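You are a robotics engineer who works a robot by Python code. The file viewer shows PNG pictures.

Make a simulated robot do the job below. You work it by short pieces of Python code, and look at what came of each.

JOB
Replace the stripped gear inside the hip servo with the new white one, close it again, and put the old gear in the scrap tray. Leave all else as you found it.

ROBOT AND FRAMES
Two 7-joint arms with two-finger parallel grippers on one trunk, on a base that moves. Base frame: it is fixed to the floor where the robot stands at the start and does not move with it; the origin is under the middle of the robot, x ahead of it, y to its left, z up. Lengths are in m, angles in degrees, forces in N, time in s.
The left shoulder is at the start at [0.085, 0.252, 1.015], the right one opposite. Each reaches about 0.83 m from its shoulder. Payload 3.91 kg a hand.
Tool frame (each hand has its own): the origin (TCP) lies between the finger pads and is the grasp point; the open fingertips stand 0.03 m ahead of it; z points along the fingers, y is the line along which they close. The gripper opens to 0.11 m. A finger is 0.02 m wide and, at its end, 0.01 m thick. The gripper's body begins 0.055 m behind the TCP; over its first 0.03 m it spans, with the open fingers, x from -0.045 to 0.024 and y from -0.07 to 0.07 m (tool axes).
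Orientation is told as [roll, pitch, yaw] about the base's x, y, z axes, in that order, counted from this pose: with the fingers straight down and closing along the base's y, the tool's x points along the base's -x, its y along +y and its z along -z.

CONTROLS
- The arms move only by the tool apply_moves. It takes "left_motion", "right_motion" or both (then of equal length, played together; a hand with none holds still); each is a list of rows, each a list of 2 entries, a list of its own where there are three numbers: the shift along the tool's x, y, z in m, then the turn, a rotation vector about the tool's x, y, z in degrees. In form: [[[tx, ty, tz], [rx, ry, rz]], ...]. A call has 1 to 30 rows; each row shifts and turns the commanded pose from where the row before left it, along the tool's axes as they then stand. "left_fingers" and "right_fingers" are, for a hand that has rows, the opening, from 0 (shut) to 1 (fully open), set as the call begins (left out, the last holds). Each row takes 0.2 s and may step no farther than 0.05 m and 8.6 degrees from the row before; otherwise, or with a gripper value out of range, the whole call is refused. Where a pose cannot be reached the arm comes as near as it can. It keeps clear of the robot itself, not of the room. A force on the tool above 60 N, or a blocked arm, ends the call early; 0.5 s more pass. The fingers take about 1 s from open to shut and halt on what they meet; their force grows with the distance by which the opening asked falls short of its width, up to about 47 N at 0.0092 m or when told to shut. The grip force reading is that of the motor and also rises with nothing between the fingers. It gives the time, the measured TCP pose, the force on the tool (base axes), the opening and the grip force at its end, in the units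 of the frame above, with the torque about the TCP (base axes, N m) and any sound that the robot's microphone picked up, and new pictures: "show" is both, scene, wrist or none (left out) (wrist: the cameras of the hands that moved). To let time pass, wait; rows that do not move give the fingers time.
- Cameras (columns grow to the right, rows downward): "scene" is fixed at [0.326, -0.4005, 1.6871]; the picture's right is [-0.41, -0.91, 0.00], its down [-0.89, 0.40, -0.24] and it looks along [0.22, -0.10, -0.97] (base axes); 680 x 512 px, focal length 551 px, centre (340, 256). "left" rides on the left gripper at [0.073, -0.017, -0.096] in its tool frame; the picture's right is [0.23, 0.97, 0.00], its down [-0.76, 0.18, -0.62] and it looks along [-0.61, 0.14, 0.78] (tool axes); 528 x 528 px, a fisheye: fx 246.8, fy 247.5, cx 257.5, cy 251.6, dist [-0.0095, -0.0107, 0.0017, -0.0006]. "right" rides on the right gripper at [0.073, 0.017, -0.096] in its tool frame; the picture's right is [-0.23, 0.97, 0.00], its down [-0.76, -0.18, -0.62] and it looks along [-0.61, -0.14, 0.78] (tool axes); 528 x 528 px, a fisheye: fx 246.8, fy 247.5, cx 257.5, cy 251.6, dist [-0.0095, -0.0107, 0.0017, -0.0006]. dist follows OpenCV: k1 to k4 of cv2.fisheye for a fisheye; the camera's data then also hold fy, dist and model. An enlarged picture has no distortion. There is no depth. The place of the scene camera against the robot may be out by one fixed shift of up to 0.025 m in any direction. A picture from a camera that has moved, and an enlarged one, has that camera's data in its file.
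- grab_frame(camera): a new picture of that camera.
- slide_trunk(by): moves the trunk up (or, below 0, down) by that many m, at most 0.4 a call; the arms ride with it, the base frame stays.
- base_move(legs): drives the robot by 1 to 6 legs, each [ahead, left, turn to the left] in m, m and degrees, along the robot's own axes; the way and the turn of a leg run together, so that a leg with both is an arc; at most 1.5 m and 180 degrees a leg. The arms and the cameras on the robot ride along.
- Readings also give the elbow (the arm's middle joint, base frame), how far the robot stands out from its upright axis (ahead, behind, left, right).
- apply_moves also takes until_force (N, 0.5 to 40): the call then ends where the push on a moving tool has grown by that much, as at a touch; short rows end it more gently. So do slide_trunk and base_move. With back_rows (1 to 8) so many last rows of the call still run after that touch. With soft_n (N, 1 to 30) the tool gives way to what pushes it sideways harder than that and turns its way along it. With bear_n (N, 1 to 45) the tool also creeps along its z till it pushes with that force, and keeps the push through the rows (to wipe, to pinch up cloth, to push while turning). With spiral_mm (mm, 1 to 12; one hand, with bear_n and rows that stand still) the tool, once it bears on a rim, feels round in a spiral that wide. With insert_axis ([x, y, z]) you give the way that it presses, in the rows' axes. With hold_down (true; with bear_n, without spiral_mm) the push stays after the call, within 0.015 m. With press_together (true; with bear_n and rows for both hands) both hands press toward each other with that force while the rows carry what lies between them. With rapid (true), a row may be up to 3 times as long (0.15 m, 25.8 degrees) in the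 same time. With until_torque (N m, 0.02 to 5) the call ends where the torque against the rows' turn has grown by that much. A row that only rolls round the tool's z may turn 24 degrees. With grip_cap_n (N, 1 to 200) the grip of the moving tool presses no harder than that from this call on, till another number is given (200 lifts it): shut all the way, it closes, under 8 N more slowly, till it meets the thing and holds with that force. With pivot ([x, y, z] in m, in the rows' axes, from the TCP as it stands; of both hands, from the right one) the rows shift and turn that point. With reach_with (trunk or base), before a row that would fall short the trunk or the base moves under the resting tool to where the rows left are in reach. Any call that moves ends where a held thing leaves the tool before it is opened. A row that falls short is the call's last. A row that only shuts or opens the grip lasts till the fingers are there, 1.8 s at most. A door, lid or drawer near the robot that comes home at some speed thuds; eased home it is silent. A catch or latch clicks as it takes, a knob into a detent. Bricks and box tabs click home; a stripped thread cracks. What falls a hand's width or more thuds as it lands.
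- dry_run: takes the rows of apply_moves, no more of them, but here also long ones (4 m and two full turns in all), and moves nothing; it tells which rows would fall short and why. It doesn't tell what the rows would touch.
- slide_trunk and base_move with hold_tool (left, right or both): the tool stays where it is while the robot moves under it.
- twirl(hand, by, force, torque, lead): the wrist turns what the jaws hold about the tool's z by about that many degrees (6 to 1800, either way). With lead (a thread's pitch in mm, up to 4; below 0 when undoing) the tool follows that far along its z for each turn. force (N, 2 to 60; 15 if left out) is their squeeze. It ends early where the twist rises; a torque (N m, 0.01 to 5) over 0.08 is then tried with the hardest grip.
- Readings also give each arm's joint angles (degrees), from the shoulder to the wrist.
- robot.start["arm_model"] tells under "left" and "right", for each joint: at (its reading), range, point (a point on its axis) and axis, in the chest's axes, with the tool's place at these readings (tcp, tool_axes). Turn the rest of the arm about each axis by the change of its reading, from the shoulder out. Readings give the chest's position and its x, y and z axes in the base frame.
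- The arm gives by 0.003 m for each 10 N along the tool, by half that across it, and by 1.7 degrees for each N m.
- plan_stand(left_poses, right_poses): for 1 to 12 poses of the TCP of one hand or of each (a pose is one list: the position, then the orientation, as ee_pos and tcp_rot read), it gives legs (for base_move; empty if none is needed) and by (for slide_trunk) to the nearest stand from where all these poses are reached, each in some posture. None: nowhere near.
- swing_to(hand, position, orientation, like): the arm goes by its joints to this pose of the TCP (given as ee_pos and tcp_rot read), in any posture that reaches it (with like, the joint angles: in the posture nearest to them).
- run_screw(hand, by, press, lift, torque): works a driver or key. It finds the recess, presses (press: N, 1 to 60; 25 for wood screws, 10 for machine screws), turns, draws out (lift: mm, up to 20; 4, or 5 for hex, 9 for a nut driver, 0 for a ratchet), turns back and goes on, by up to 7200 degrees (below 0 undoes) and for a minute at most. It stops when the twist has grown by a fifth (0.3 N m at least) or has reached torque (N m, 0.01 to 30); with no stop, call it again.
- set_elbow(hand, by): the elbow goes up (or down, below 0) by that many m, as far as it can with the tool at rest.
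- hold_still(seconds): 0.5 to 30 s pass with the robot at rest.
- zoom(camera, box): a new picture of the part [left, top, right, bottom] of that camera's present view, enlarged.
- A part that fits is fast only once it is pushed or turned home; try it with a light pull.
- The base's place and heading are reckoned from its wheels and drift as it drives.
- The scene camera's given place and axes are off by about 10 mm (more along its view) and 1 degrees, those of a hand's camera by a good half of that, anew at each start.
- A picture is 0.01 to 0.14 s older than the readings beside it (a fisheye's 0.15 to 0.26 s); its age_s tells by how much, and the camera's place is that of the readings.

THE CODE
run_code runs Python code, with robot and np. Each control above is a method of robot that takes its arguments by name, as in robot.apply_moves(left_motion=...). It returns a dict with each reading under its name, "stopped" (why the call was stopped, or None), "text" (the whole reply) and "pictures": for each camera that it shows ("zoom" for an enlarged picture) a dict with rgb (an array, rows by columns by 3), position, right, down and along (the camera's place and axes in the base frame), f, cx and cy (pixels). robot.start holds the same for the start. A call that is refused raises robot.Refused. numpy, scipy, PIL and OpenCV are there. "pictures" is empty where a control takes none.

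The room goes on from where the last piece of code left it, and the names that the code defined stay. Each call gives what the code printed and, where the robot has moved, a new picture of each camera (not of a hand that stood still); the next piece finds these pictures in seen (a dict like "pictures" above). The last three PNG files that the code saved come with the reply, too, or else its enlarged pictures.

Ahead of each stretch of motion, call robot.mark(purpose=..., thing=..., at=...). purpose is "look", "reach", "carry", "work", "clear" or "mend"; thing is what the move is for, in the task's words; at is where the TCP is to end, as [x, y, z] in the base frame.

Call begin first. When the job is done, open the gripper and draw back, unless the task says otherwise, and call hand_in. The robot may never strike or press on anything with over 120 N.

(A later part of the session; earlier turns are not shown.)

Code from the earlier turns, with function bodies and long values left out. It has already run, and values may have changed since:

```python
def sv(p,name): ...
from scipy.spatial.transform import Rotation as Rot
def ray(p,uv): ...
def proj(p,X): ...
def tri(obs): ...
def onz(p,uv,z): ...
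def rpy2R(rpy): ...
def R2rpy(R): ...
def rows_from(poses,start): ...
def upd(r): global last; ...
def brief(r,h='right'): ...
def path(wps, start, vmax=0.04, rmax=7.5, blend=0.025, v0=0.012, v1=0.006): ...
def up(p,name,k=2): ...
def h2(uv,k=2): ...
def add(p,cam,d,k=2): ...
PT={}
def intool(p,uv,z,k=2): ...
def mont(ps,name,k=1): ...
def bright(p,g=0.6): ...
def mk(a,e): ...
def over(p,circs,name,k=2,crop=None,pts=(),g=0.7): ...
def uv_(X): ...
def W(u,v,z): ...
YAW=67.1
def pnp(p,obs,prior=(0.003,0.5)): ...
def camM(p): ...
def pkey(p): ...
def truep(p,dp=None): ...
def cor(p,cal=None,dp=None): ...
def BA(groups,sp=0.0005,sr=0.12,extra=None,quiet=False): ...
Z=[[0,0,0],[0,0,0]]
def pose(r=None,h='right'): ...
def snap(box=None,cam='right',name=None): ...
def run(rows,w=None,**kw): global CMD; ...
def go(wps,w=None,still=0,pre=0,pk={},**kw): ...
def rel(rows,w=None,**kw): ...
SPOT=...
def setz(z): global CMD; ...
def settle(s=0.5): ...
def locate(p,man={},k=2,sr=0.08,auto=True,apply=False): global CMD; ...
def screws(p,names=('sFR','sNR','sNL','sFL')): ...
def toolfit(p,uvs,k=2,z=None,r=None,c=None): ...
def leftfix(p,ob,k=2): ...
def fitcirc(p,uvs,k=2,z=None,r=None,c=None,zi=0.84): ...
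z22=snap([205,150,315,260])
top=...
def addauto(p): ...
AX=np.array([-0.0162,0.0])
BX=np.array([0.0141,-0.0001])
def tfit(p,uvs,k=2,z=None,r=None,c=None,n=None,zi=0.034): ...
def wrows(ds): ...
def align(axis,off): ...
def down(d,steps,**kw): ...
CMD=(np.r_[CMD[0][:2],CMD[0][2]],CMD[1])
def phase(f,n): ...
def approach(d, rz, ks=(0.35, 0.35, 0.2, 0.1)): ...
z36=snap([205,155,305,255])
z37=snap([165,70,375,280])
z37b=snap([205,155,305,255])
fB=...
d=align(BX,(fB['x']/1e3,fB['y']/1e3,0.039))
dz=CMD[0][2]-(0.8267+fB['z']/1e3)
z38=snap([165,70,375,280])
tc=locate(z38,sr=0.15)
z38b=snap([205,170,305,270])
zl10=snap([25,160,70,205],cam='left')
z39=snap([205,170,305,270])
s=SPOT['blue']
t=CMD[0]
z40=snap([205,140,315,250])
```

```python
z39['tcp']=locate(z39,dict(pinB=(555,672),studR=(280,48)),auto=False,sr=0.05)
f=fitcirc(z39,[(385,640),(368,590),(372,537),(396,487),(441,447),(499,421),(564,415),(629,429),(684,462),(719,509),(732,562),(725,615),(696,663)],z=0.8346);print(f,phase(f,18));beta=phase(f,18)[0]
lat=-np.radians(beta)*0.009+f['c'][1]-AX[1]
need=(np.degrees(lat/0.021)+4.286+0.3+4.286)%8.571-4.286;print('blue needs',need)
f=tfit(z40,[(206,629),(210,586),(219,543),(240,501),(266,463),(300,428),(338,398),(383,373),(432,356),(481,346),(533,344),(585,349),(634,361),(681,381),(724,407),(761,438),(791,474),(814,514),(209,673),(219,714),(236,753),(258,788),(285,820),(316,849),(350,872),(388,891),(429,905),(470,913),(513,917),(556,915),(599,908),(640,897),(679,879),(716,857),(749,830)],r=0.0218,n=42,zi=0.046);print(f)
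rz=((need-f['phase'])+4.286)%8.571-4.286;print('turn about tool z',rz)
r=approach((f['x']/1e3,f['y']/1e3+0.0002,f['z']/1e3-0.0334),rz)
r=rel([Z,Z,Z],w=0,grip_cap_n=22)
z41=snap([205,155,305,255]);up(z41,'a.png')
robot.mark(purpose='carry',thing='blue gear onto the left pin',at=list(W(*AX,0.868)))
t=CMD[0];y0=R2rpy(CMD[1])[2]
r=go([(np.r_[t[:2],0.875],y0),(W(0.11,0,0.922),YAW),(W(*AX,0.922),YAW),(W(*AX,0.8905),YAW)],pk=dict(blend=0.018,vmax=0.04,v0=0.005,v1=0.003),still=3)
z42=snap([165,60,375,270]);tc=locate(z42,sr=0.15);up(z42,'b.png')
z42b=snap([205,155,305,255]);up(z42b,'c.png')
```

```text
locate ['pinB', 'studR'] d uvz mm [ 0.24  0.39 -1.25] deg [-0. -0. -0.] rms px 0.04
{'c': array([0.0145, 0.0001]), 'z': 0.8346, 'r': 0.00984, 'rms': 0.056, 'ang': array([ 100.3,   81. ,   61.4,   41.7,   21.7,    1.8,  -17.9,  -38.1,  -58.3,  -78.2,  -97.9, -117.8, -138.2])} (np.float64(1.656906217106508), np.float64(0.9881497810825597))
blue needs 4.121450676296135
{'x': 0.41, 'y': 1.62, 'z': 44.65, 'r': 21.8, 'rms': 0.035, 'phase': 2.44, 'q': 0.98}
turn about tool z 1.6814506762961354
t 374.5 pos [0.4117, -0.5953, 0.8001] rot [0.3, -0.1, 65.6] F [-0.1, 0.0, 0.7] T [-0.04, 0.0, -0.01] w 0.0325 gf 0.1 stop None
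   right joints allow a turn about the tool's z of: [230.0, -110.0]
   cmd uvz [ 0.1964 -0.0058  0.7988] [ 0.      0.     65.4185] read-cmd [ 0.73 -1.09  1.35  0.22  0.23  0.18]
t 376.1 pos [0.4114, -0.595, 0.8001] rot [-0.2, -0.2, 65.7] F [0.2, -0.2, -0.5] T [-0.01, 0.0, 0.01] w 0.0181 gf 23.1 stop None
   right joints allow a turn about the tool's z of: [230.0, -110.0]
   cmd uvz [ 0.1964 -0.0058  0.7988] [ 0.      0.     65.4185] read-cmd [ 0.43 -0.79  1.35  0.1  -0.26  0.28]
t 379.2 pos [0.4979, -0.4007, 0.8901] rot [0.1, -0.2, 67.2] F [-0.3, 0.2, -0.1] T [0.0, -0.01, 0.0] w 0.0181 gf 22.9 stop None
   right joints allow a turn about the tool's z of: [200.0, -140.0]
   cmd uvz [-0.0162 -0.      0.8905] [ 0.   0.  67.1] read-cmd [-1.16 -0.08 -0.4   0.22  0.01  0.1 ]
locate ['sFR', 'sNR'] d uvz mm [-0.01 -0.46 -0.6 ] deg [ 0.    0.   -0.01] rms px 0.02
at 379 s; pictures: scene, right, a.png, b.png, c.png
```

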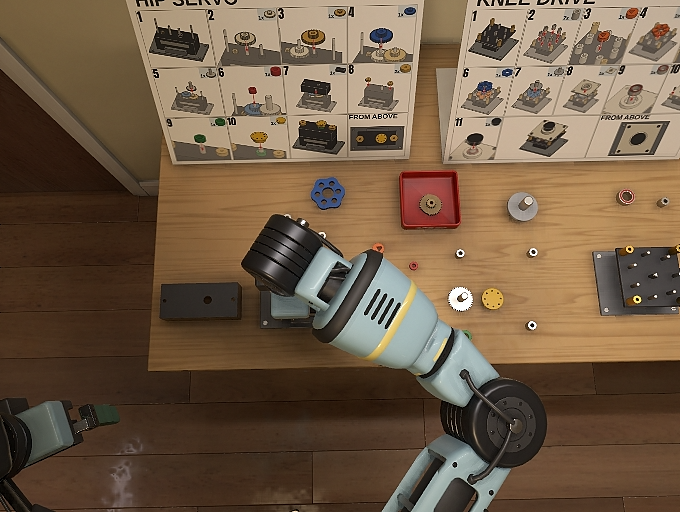

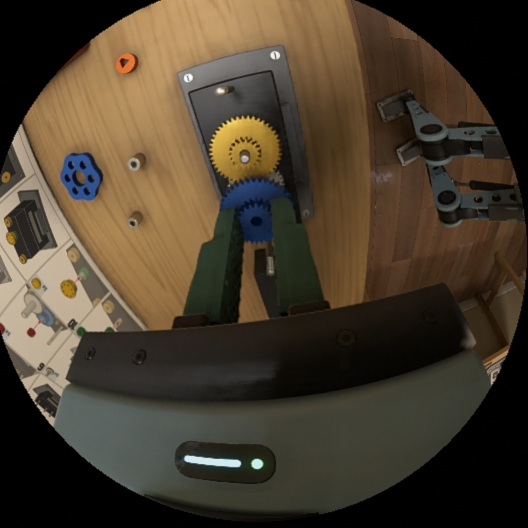

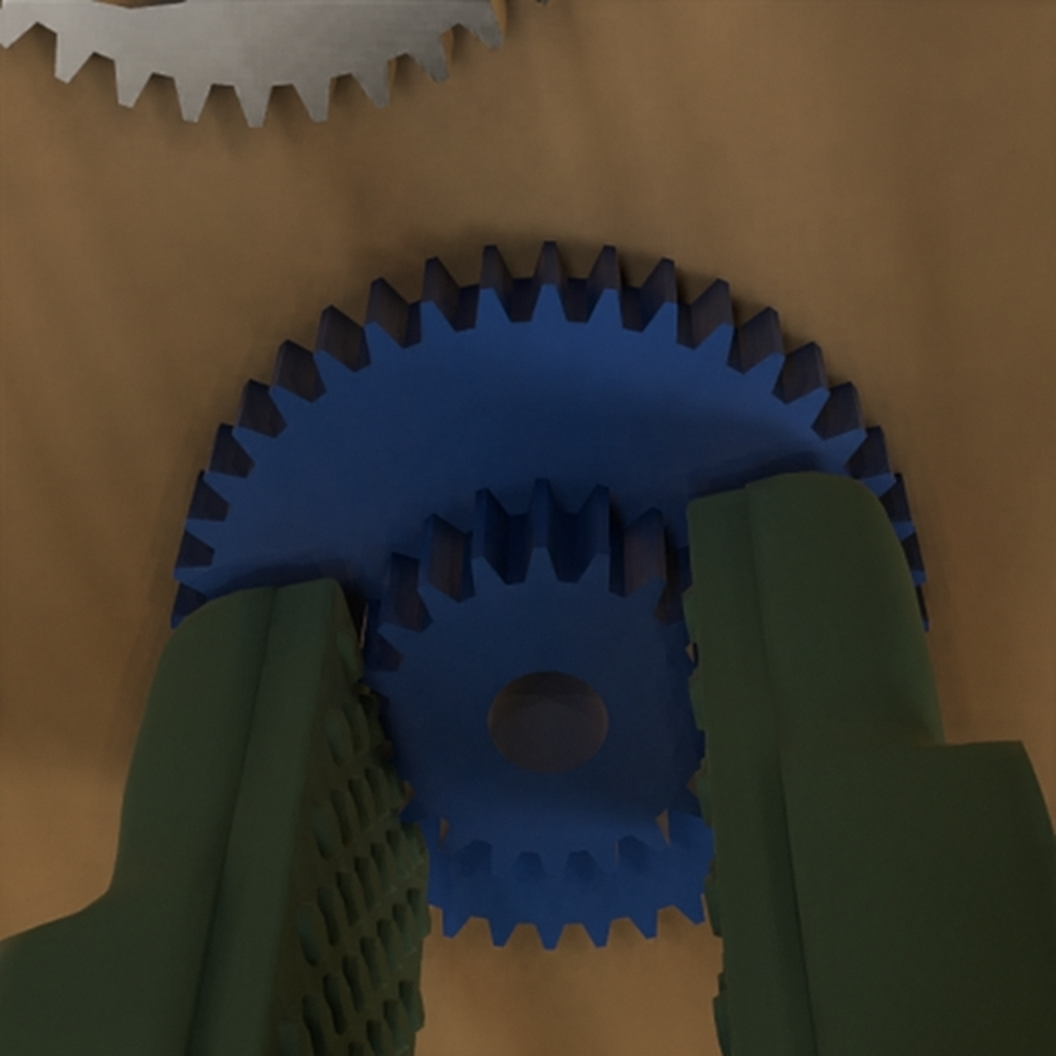

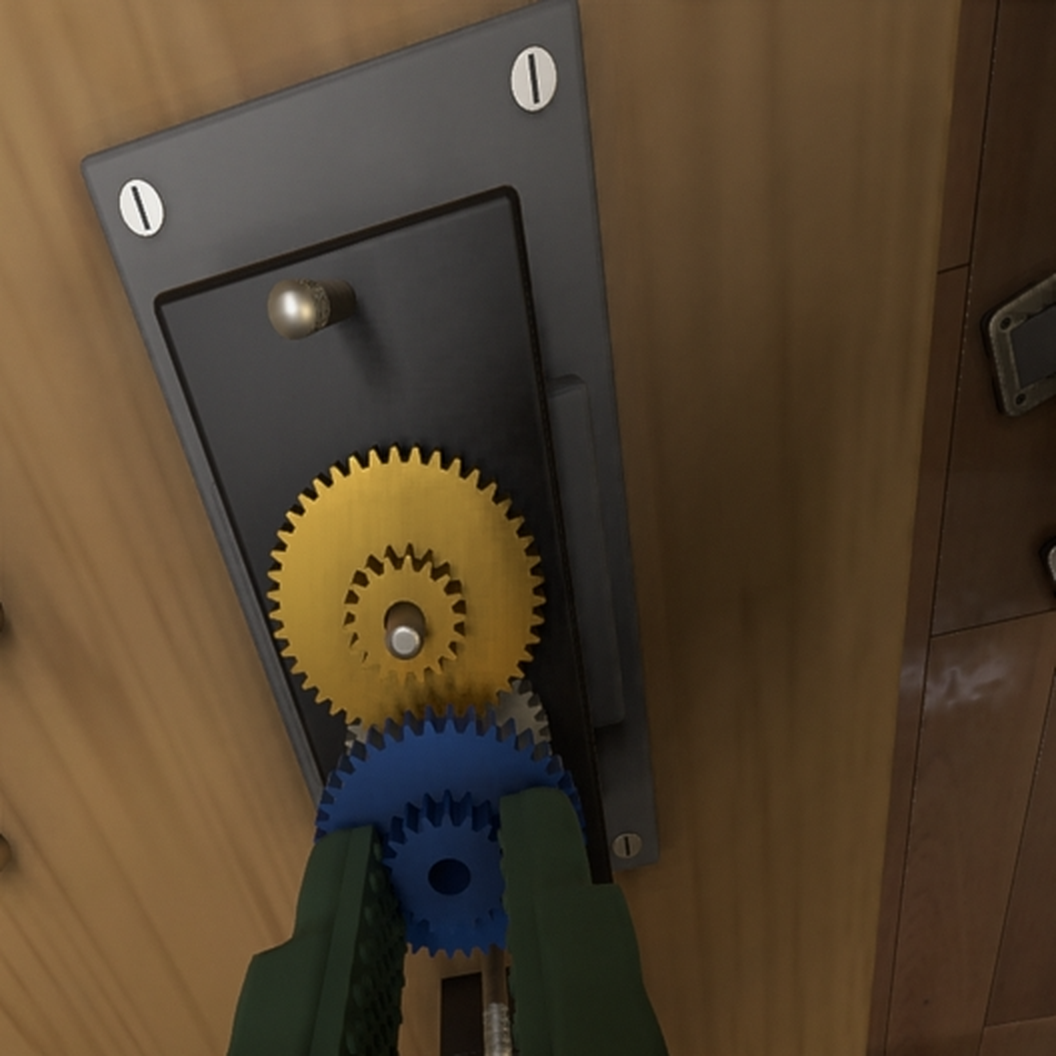

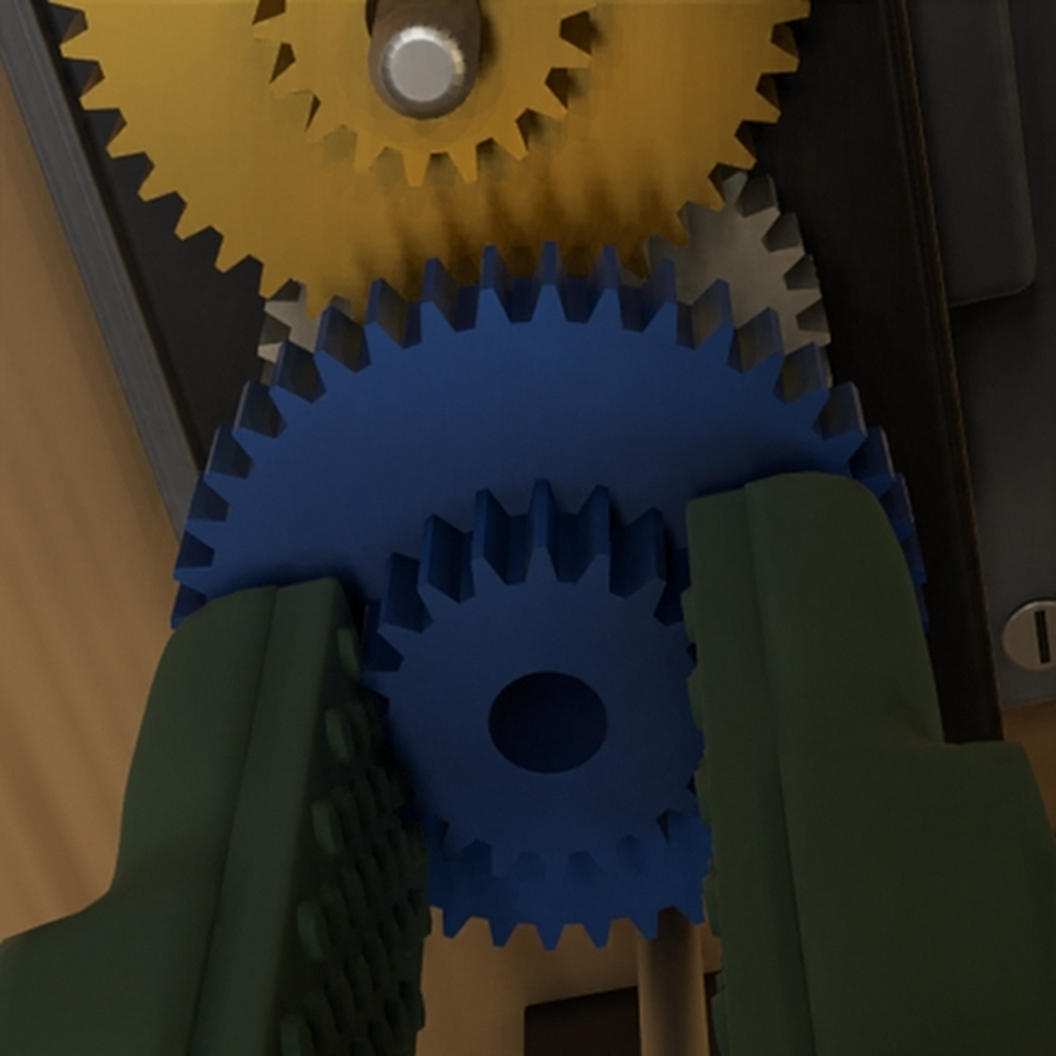

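```python
tc=locate(z42,dict(studR=(294,309),pinB=(404,640),sNL=(626,846)),sr=0.2,apply=True);z42b['tcp']=tc
print(uv_(CMD[0]),R2rpy(CMD[1]),proj(cor(z42b,dp={}),PT['pinB'])*2-.5,'vs (422,68)')
fU=tfit(z42b,[(175,574),(187,524),(207,475),(236,428),(274,387),(317,352),(370,324),(427,302),(487,289),(549,285),(611,288),(671,303),(726,325),(778,355),(823,392),(862,436),(450,936),(500,946),(550,949),(601,946),(650,938),(699,922)],r=0.0218,n=42);print(fU)
d=align(AX,(fU['x']/1e3,fU['y']/1e3,0.0395))
dz=CMD[0][2]-(0.8345+fU['z']/1e3);print(dz,'phase on the servo',fU['phase']+R2rpy(CMD[1])[2]-67.1)
r=down(d,[0.001,0.002,0.002,0.002,0.003,0.003,0.002,0.002,0.002,dz-0.019+0.0003],until_force=5)
settle()
z43=snap([165,60,375,270]);tc=locate(z43,sr=0.15)
z43b=snap([205,155,305,255]);up(z43b,'b.png')
zl11=snap([25,160,70,205],cam='left');up(zl11,'c.png')
```

```text
locate ['studR', 'pinB', 'sNL', 'sFR', 'sNR'] d uvz mm [ 0.35 -0.18 -0.51] deg [0.2  0.08 0.04] rms px 0.19
[-0.0158 -0.0002  0.89  ] [ 0.1484 -0.1491 67.1376] [421.7786  65.8622] vs (422,68)
{'x': 0.28, 'y': -0.16, 'z': 34.17, 'r': 21.8, 'rms': 0.054, 'phase': 3.66, 'q': 0.98}
part at [-0.0157 -0.0001  0.8505] correction uv mm -0.5288891532722363 0.1225168452274466
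0.021320567065064355 phase on the servo 3.6976024792436277
t 381.5 pos [0.499, -0.4007, 0.8685] rot [0.1, -0.2, 67.0] F [-0.6, -1.0, -0.8] T [0.0, 0.03, 0.01] w 0.0181 gf 22.9 stop None
   right joints allow a turn about the tool's z of: [200.0, -140.0]
   cmd uvz [-0.0164 -0.0001  0.8684] [ 0.1484 -0.1491 67.1376] read-cmd [-0.08 -0.27  0.13  0.03 -0.06 -0.14]
F [-0.1, 0.5, -0.5] T [0.03, 0.05, 0.02] [0.4989, -0.4006, 0.8685] w 0.0181
locate ['sFR', 'sNR'] d uvz mm [0.04 0.2  0.28] deg [-0.   -0.   -0.04] rms px 0.06
at 382 s; pictures: scene, right, b.png, c.png
```

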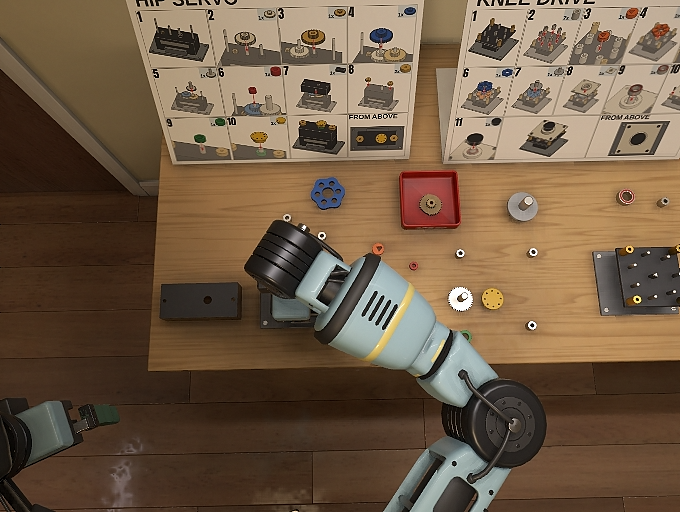

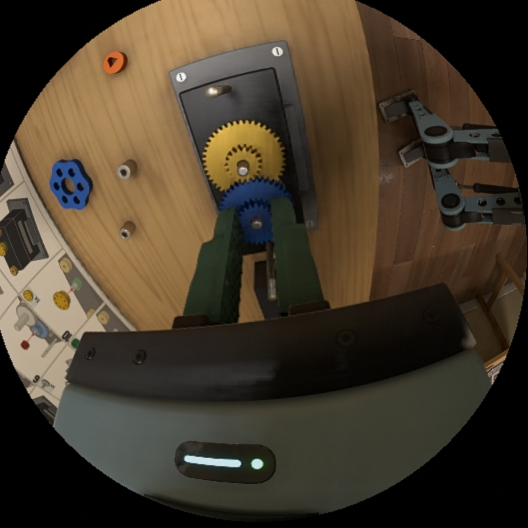

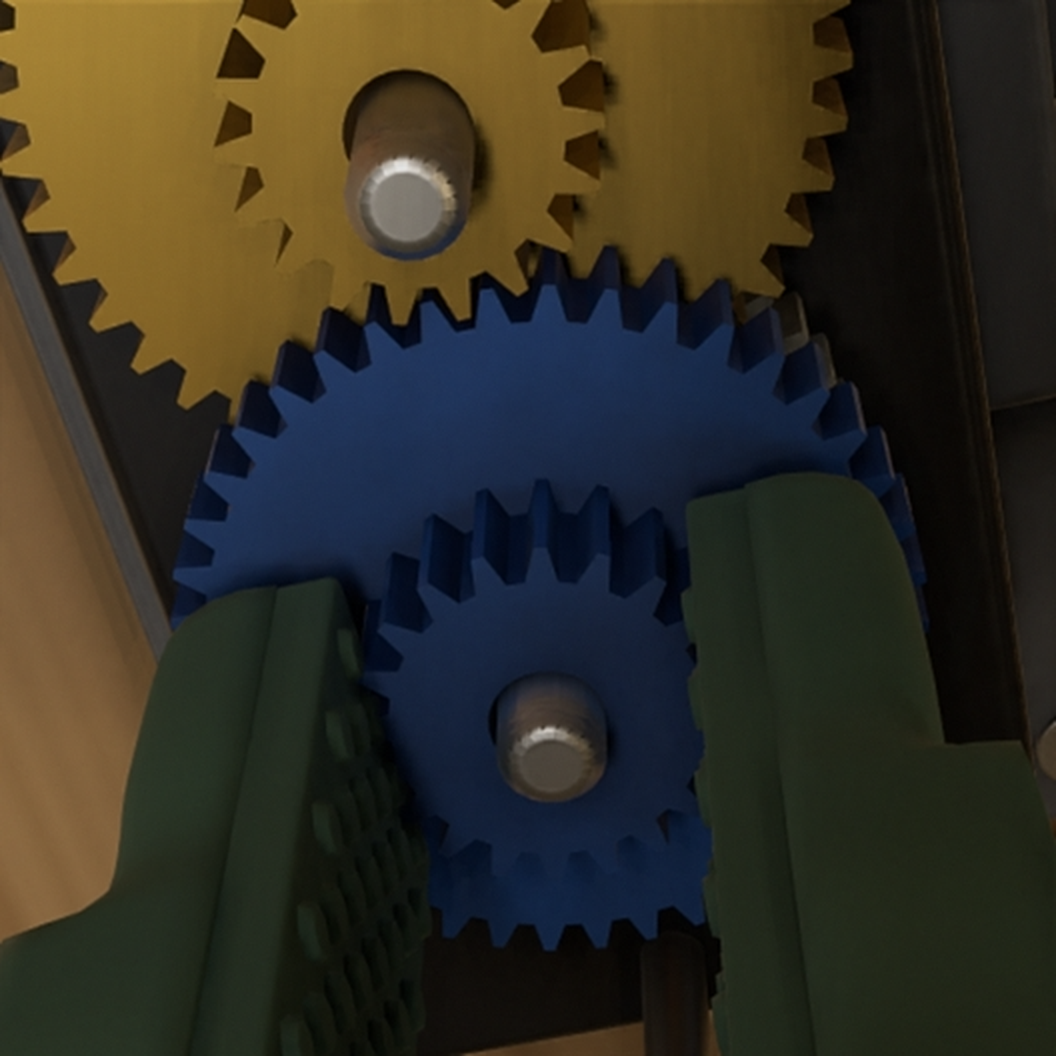

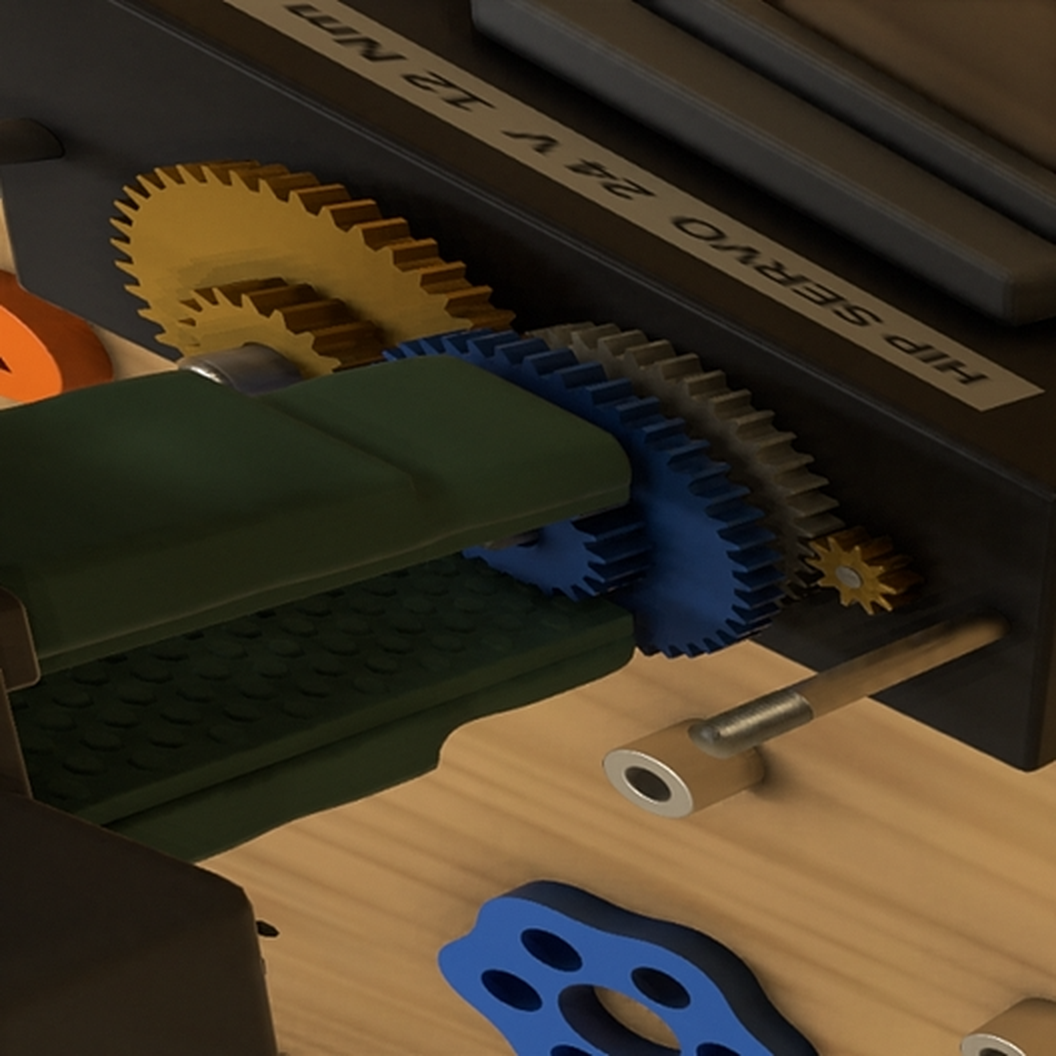

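```python
r=rel([(0,0,0.0008)])
robot.mark(purpose='clear',thing='blue gear',at=list(W(*AX,0.91)))
r=rel([Z],w=0.032,grip_cap_n=200)
z44=snap([205,155,305,255]);up(z44,'b.png')
s=SPOT['out']
robot.mark(purpose='reach',thing='output gear',at=list(W(*s,0.804)))
t=CMD[0]
r=go([(np.r_[t[:2],0.915],YAW),(W(0.13,0,0.915),YAW),(W(*s,0.875),YAW),(W(s[0],s[1],0.82),YAW)],pk=dict(blend=0.018,vmax=0.045,v0=0.008,v1=0.004),still=3)
z45=snap([205,140,315,250]);up(z45,'a.png')
zs14=snap([275,270,345,322],cam='scene',name='c.png')
```

```text
t 382.5 pos [0.4989, -0.4006, 0.8682] rot [0.1, -0.2, 67.0] F [0.1, -0.2, -0.5] T [-0.04, -0.02, -0.01] w 0.0181 gf 23.1 stop None
   right joints allow a turn about the tool's z of: [200.0, -140.0]
   cmd uvz [-0.0164 -0.0001  0.8676] [ 0.1484 -0.1491 67.1376] read-cmd [-0.18 -0.17  0.63  0.03 -0.06 -0.14]
t 383.0 pos [0.4981, -0.4011, 0.8675] rot [0.1, -0.2, 67.0] F [0.7, 0.1, 1.3] T [0.0, -0.03, -0.02] w 0.0319 gf 0.0 stop None
   right joints allow a turn about the tool's z of: [200.0, -140.0]
   cmd uvz [-0.0164 -0.0001  0.8676] [ 0.1484 -0.1491 67.1376] read-cmd [-0.98 -0.67 -0.07  0.03 -0.06 -0.14]
t 386.1 pos [0.3911, -0.6442, 0.8202] rot [0.1, -0.2, 67.0] F [-1.6, -0.4, -0.6] T [0.0, -0.02, 0.0] w 0.0319 gf 0.1 stop None
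   right joints allow a turn about the tool's z of: [240.0, -100.0]
   cmd uvz [ 0.25  -0.005  0.82 ] [ 0.   0.  67.1] read-cmd [ 0.23 -0.31  0.2   0.22  0.01 -0.1 ]
at 386 s; pictures: scene, right, b.png, a.png, c.png
```

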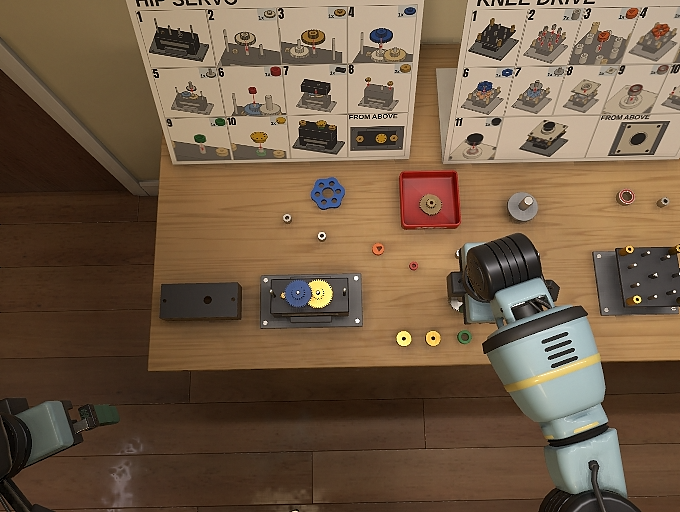

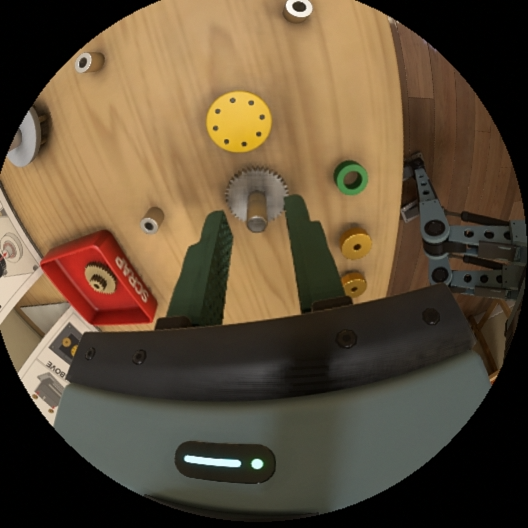

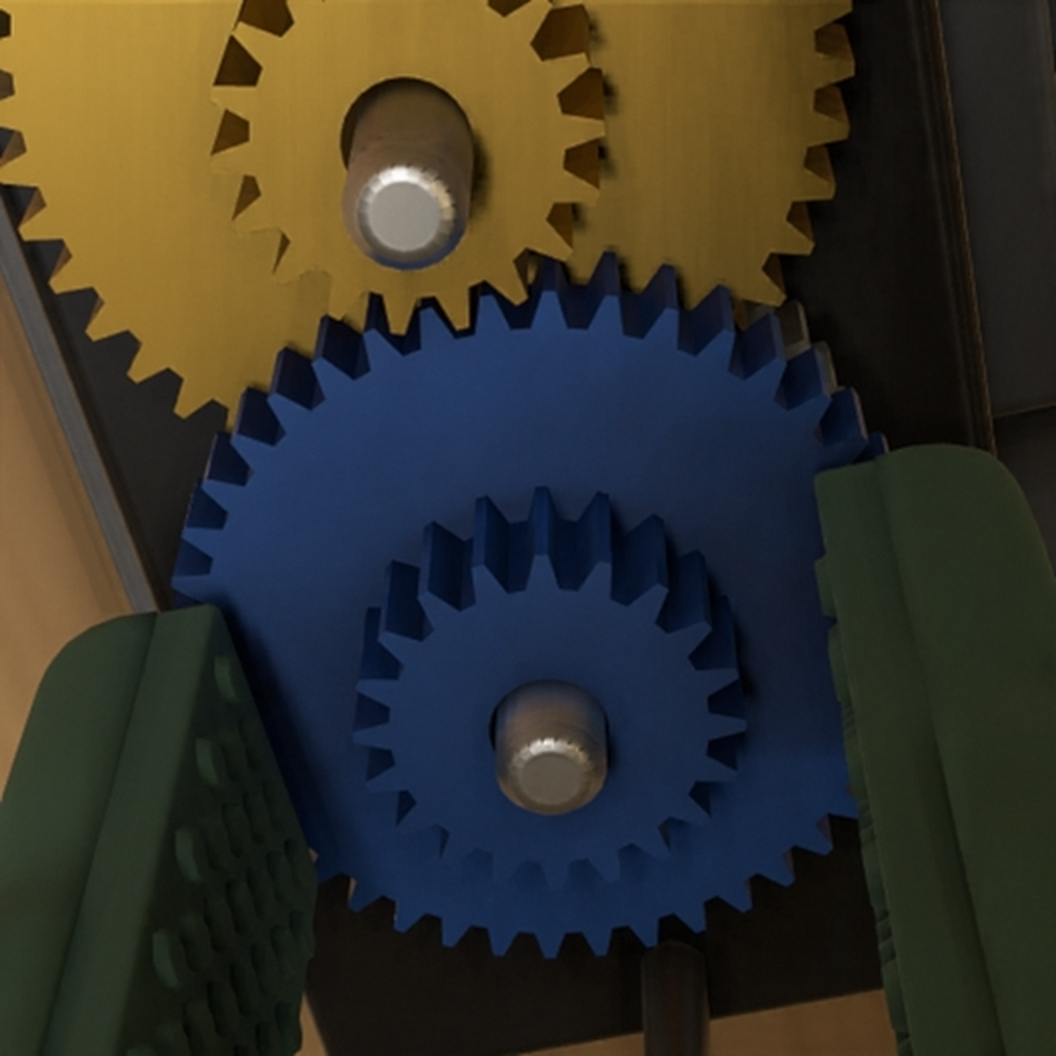

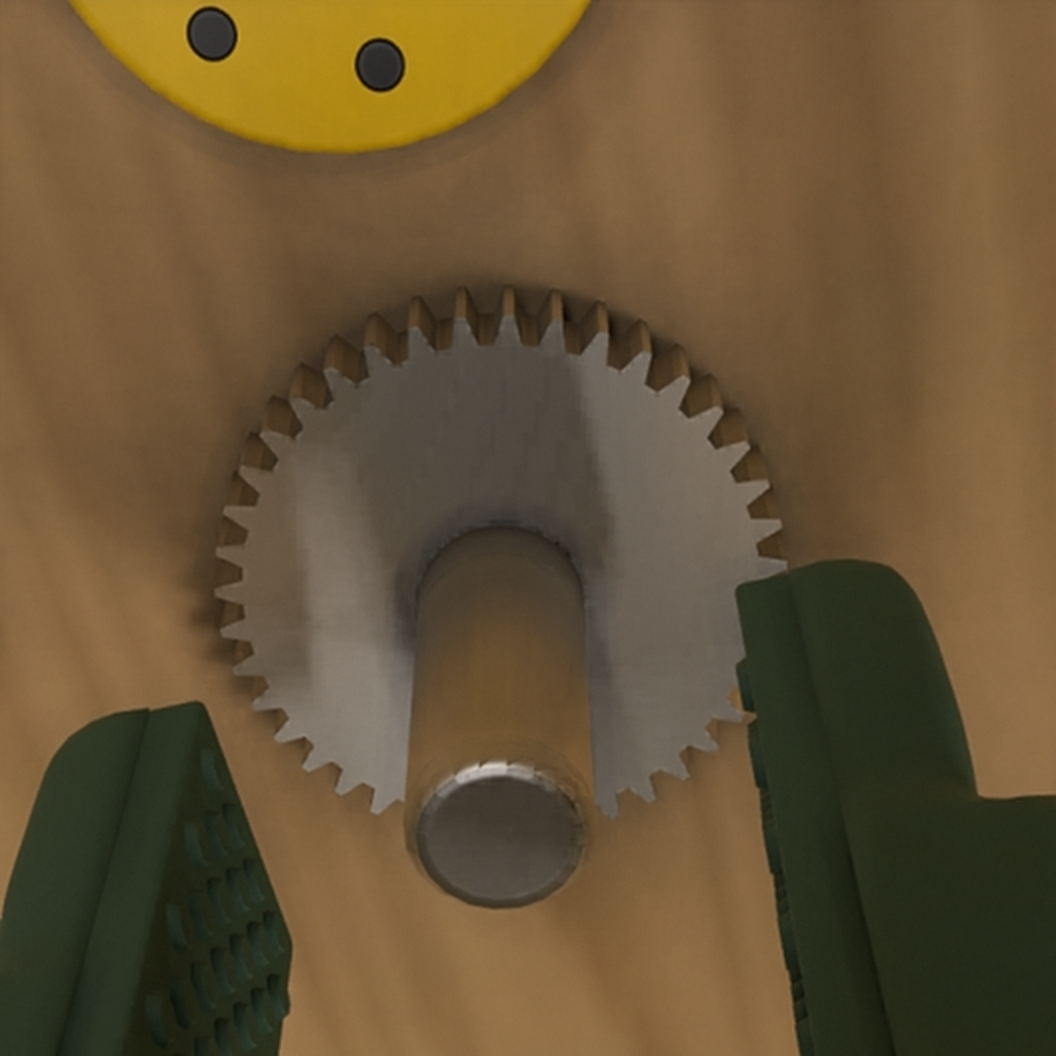

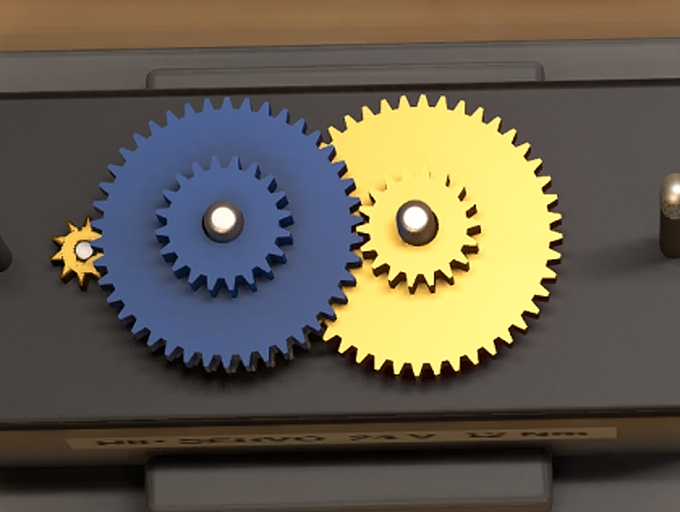

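```python
z44['tcp']=locate(z44,dict(pinB=(406,217),pinA=(552,777)),auto=False,sr=0.05)
pp=[(368,785),(353,736),(358,685),(381,636),(423,596),(479,567),(542,555),(606,563),(663,586),(708,625),(736,673),(746,724),(736,775),(708,819),(500,881),(554,888),(612,880)]
f=fitcirc(z44,pp,z=0.8424);print(f,phase(f,20),fitcirc(z44,pp,r=0.01086)['z']);alpha=phase(f,20)[0]
lat=np.radians(alpha)*0.010+f['c'][1]-BX[1]
need=(-np.degrees(lat/0.020)+4.5+0.4+4.5)%9-4.5;print('output needs',need)
f=tfit(z45,[(224,510),(240,469),(263,432),(292,399),(327,370),(367,346),(412,329),(459,319),(508,315),(556,320),(604,332),(647,352),(687,377),(721,408),(748,444),(769,483),(781,523),(216,551),(215,593),(221,634),(234,672),(253,708),(277,740),(305,769),(338,793),(375,812),(613,817),(651,799),(687,777),(717,749)],r=0.02076,n=40,zi=0.055);print(f)
print('orig',tfit(z22,top,r=0.02076,n=40))
rz=((need-f['phase'])+4.5)%9-4.5;print('turn about tool z',rz)
r=approach((f['x']/1e3,f['y']/1e3+0.0001,f['z']/1e3-0.0384),rz)
r=rel([Z,Z,Z],w=0,grip_cap_n=25)
robot.mark(purpose='carry',thing='output gear onto the right pin',at=list(W(*BX,0.8808)))
t=CMD[0];y0=R2rpy(CMD[1])[2]
r=go([(np.r_[t[:2],0.875],y0),(W(0.13,0,0.928),YAW),(W(*BX,0.928),YAW),(W(*BX,0.8945),YAW)],pk=dict(blend=0.018,vmax=0.04,v0=0.005,v1=0.003),still=3)
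z46=snap([165,70,375,280]);tc=locate(z46,sr=0.15);up(z46,'b.png')
z46b=snap([205,150,315,260]);up(z46b,'c.png')
```

```text
locate ['pinB', 'pinA'] d uvz mm [0.72 0.04 0.66] deg [ 0.    0.   -0.01] rms px 0.15
{'c': array([-0.0158,  0.    ]), 'z': 0.8424, 'r': 0.01081, 'rms': 0.057, 'ang': array([  96.2,   78.7,   61.2,   43.4,   25.4,    6.8,  -11.4,  -29.5,  -47.3,  -65.5,  -83.6, -101.3, -119.1, -136.7,  151. ,  168. , -173.8])} (np.float64(6.735148984722928), np.float64(0.9897201188448482)) 0.84185
output needs 1.188650830560042
{'x': -0.04, 'y': -0.1, 'z': 55.01, 'r': 20.76, 'rms': 0.057, 'phase': 3.25, 'q': 0.99}
orig {'x': 0.05, 'y': 0.06, 'z': 38.34, 'r': 20.76, 'rms': 0.058, 'phase': 3.2, 'q': 0.99}
turn about tool z -2.061349169439958
t 387.2 pos [0.3923, -0.6447, 0.8056] rot [0.1, -0.2, 69.3] F [-0.6, 0.2, 0.0] T [0.05, -0.03, 0.03] w 0.0319 gf 0.0 stop None
   right joints allow a turn about the tool's z of: [240.0, -90.0]
   cmd uvz [ 0.25   -0.005   0.8034] [ 0.      0.     69.1613] read-cmd [ 1.41 -0.84  2.21  0.22  0.02  0.14]
t 389.0 pos [0.3924, -0.6447, 0.8055] rot [0.0, -0.2, 69.3] F [-0.3, 0.3, -0.1] T [0.0, -0.03, -0.06] w 0.0108 gf 22.7 stop None
   right joints allow a turn about the tool's z of: [240.0, -90.0]
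   cmd uvz [ 0.25   -0.005   0.8034] [ 0.      0.     69.1613] read-cmd [ 1.51 -0.84  2.11  0.19 -0.07  0.14]
t 392.1 pos [0.4861, -0.4281, 0.8954] rot [-0.2, 0.1, 67.2] F [0.0, 0.2, -0.1] T [-0.01, -0.03, -0.01] w 0.0108 gf 22.1 stop None
   right joints allow a turn about the tool's z of: [200.0, -130.0]
   cmd uvz [ 0.0141 -0.0001  0.8945] [ 0.   0.  67.1] read-cmd [-1.08  0.39  0.9  -0.17 -0.15  0.1 ]
locate ['sFR', 'sNR'] d uvz mm [0.45 1.18 1.32] deg [-0.01 -0.01  0.03] rms px 0.06
at 392 s; pictures: scene, right, b.png, c.png
```

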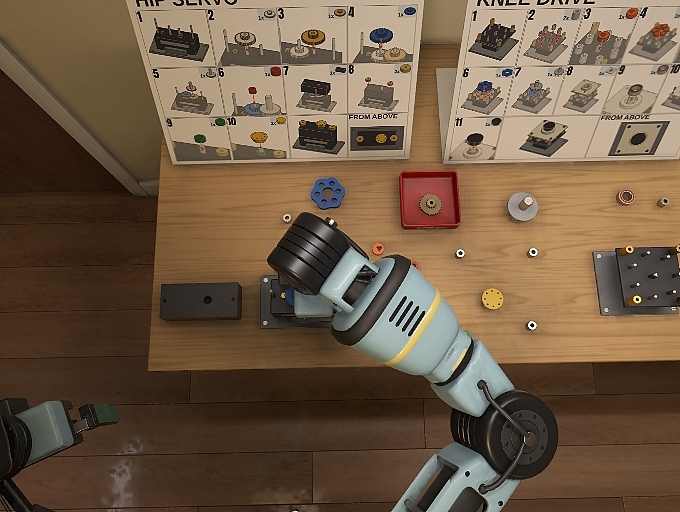

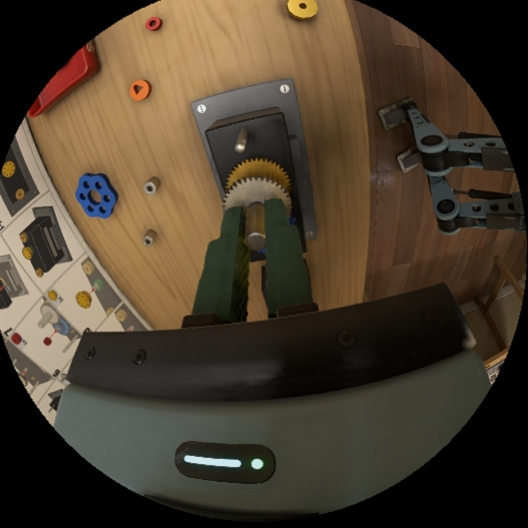

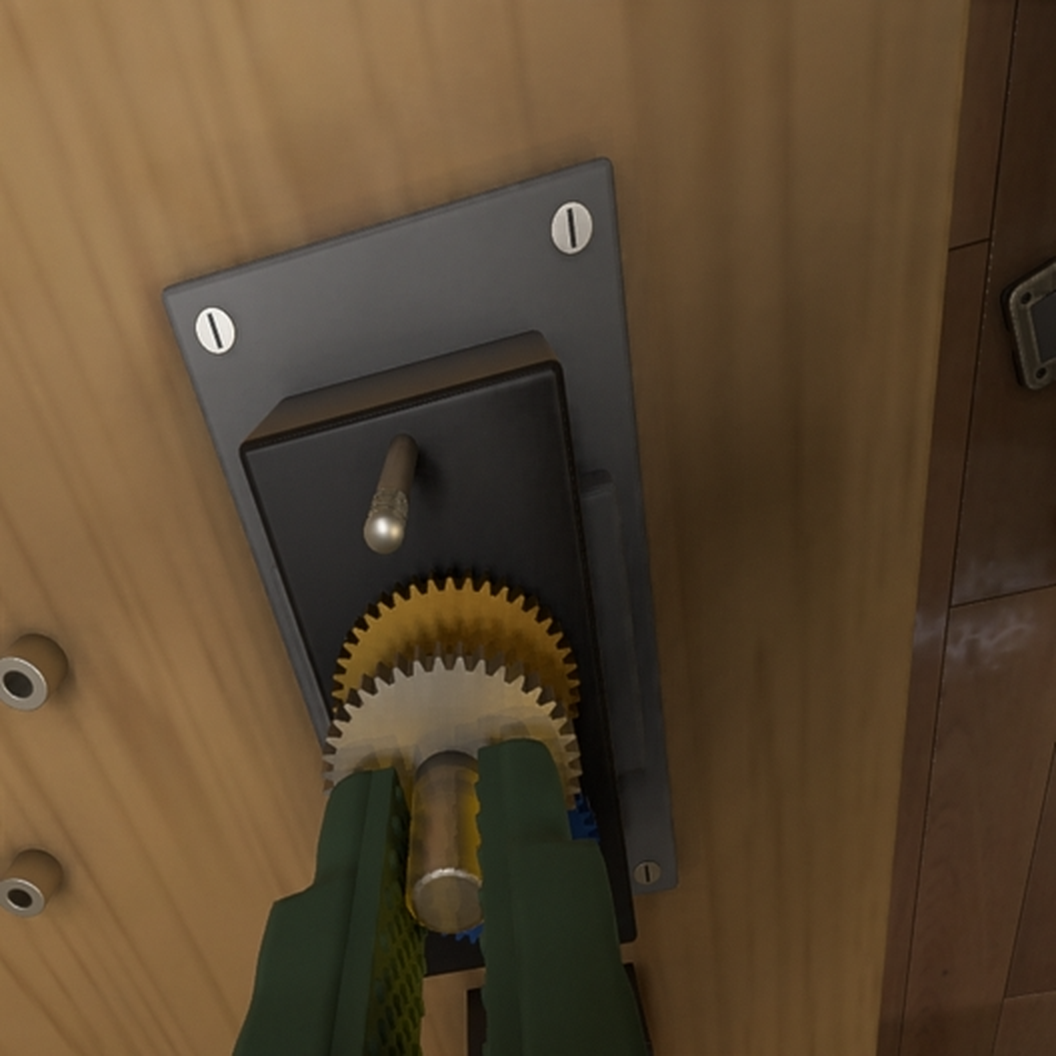

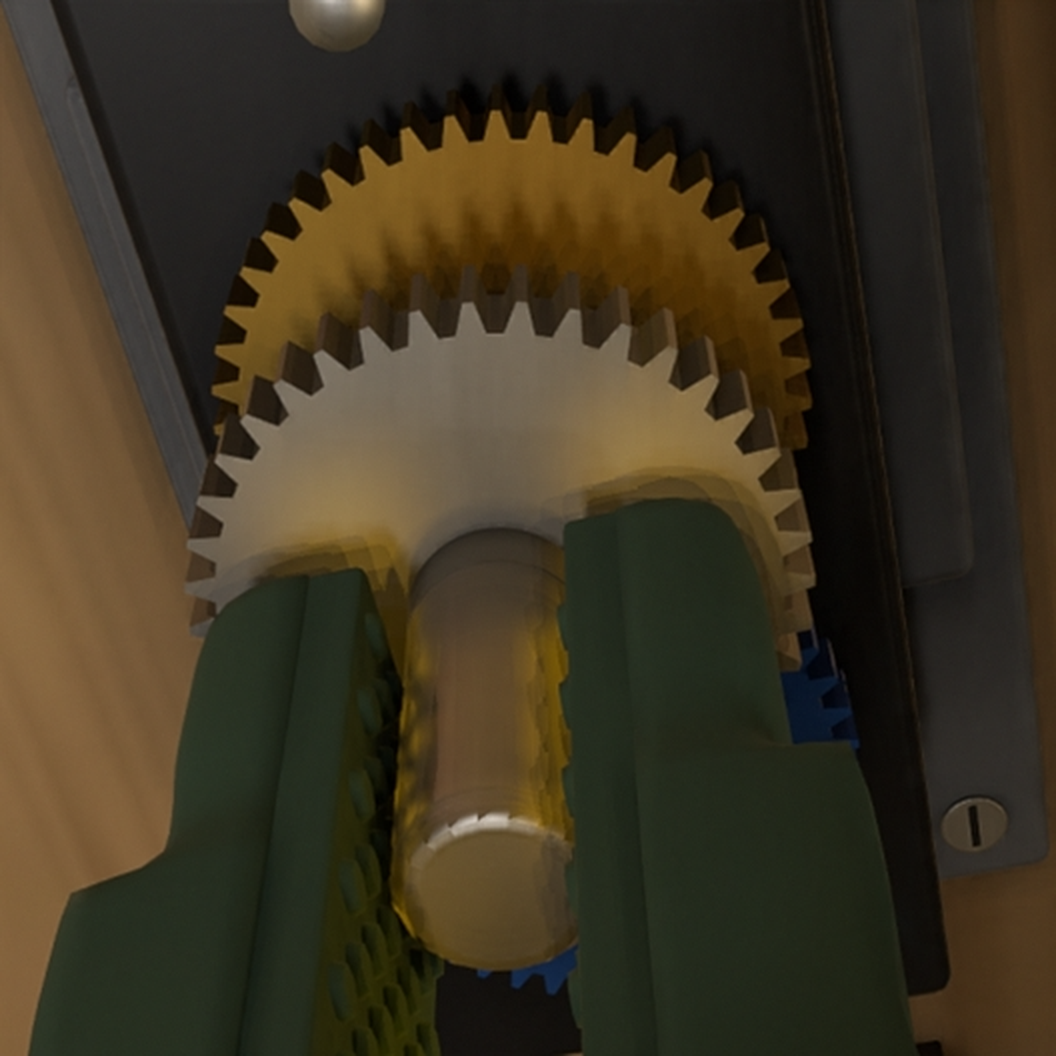

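```python
tc=locate(z46,dict(studR=(384,532),sNL=(647,873),spA=(18,684),spB=(19,897)),sr=0.2,apply=True);z46b['tcp']=tc
print(uv_(CMD[0]),R2rpy(CMD[1]))
fO=tfit(z46b,[(187,543),(199,499),(218,457),(245,417),(278,382),(319,353),(365,327),(416,310),(468,301),(521,301),(574,308),(626,323),(673,346),(715,376),(752,412),(779,451),(799,494),(811,537)],r=0.02076,n=40);print(fO)
print('brass seen at',fitcirc(z46b,[(220,308),(240,268),(262,234),(291,201),(324,171),(363,147),(405,128),(450,116),(496,110),(541,111),(588,119),(632,133),(672,154),(709,179),(741,212),(768,246),(789,285)],z=0.8267))
d=align(BX,(fO['x']/1e3,fO['y']/1e3,0.045))
dz=CMD[0][2]-(0.8423+fO['z']/1e3);print(dz,'phase on the servo',fO['phase']+R2rpy(CMD[1])[2]-67.1)
```

```text
locate ['studR', 'sNL', 'spA', 'spB', 'sFR', 'sNR'] d uvz mm [0.51 0.44 1.23] deg [-0.08 -0.26  0.13] rms px 0.18
[0.0146 0.0003 0.8957] [-0.2722 -0.0269 67.2252]
{'x': 0.19, 'y': 0.02, 'z': 39.25, 'r': 20.76, 'rms': 0.037, 'phase': 0.93, 'q': 0.99}
brass seen at {'c': array([0.0141, 0.0001]), 'z': 0.8267, 'r': 0.02321, 'rms': 0.063, 'ang': array([ 54.7,  46.1,  38.4,  30.2,  22. ,  13.8,   5.6,  -2.6, -10.6, -18.4, -26.7, -34.8, -42.8, -50.9, -59.3, -67.4, -75.8])}
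part at [0.0148 0.0005 0.8507] correction uv mm -0.6786629995871201 -0.6379139048081792
0.014175359210952587 phase on the servo 1.0552319315353316
at 392 s; pictures: none, as the robot has not moved
```

```python
r=down(d,[0.001,0.002,0.002,0.002,0.002,0.002,0.002,dz-0.013+0.0006],until_force=5)
settle()
z47=snap([165,70,375,280]);tc=locate(z47,sr=0.15)
z47b=snap([205,150,315,260]);up(z47b,'b.png')
zl12=snap([25,160,70,205],cam='left');up(zl12,'c.png')
```

```text
t 394.0 pos [0.4859, -0.4291, 0.8805] rot [-0.2, 0.1, 67.3] F [0.0, -0.1, 2.3] T [0.03, 0.02, 0.0] w 0.0108 gf 22.5 stop None
   right joints allow a turn about the tool's z of: [200.0, -130.0]
   cmd uvz [ 0.0139 -0.0003  0.881 ] [-0.2722 -0.0269 67.2252] read-cmd [-1.17 -0.84 -0.45 -0.09  0.12  0.07]
F [-0.1, -0.6, 1.9] T [-0.05, -0.02, 0.03] [0.4859, -0.4291, 0.8805] w 0.0108
locate ['sFR', 'sNR'] d uvz mm [ 0.29 -0.09  0.11] deg [-0.    0.   -0.02] rms px 0.05
at 395 s; pictures: scene, right, b.png, c.png
```

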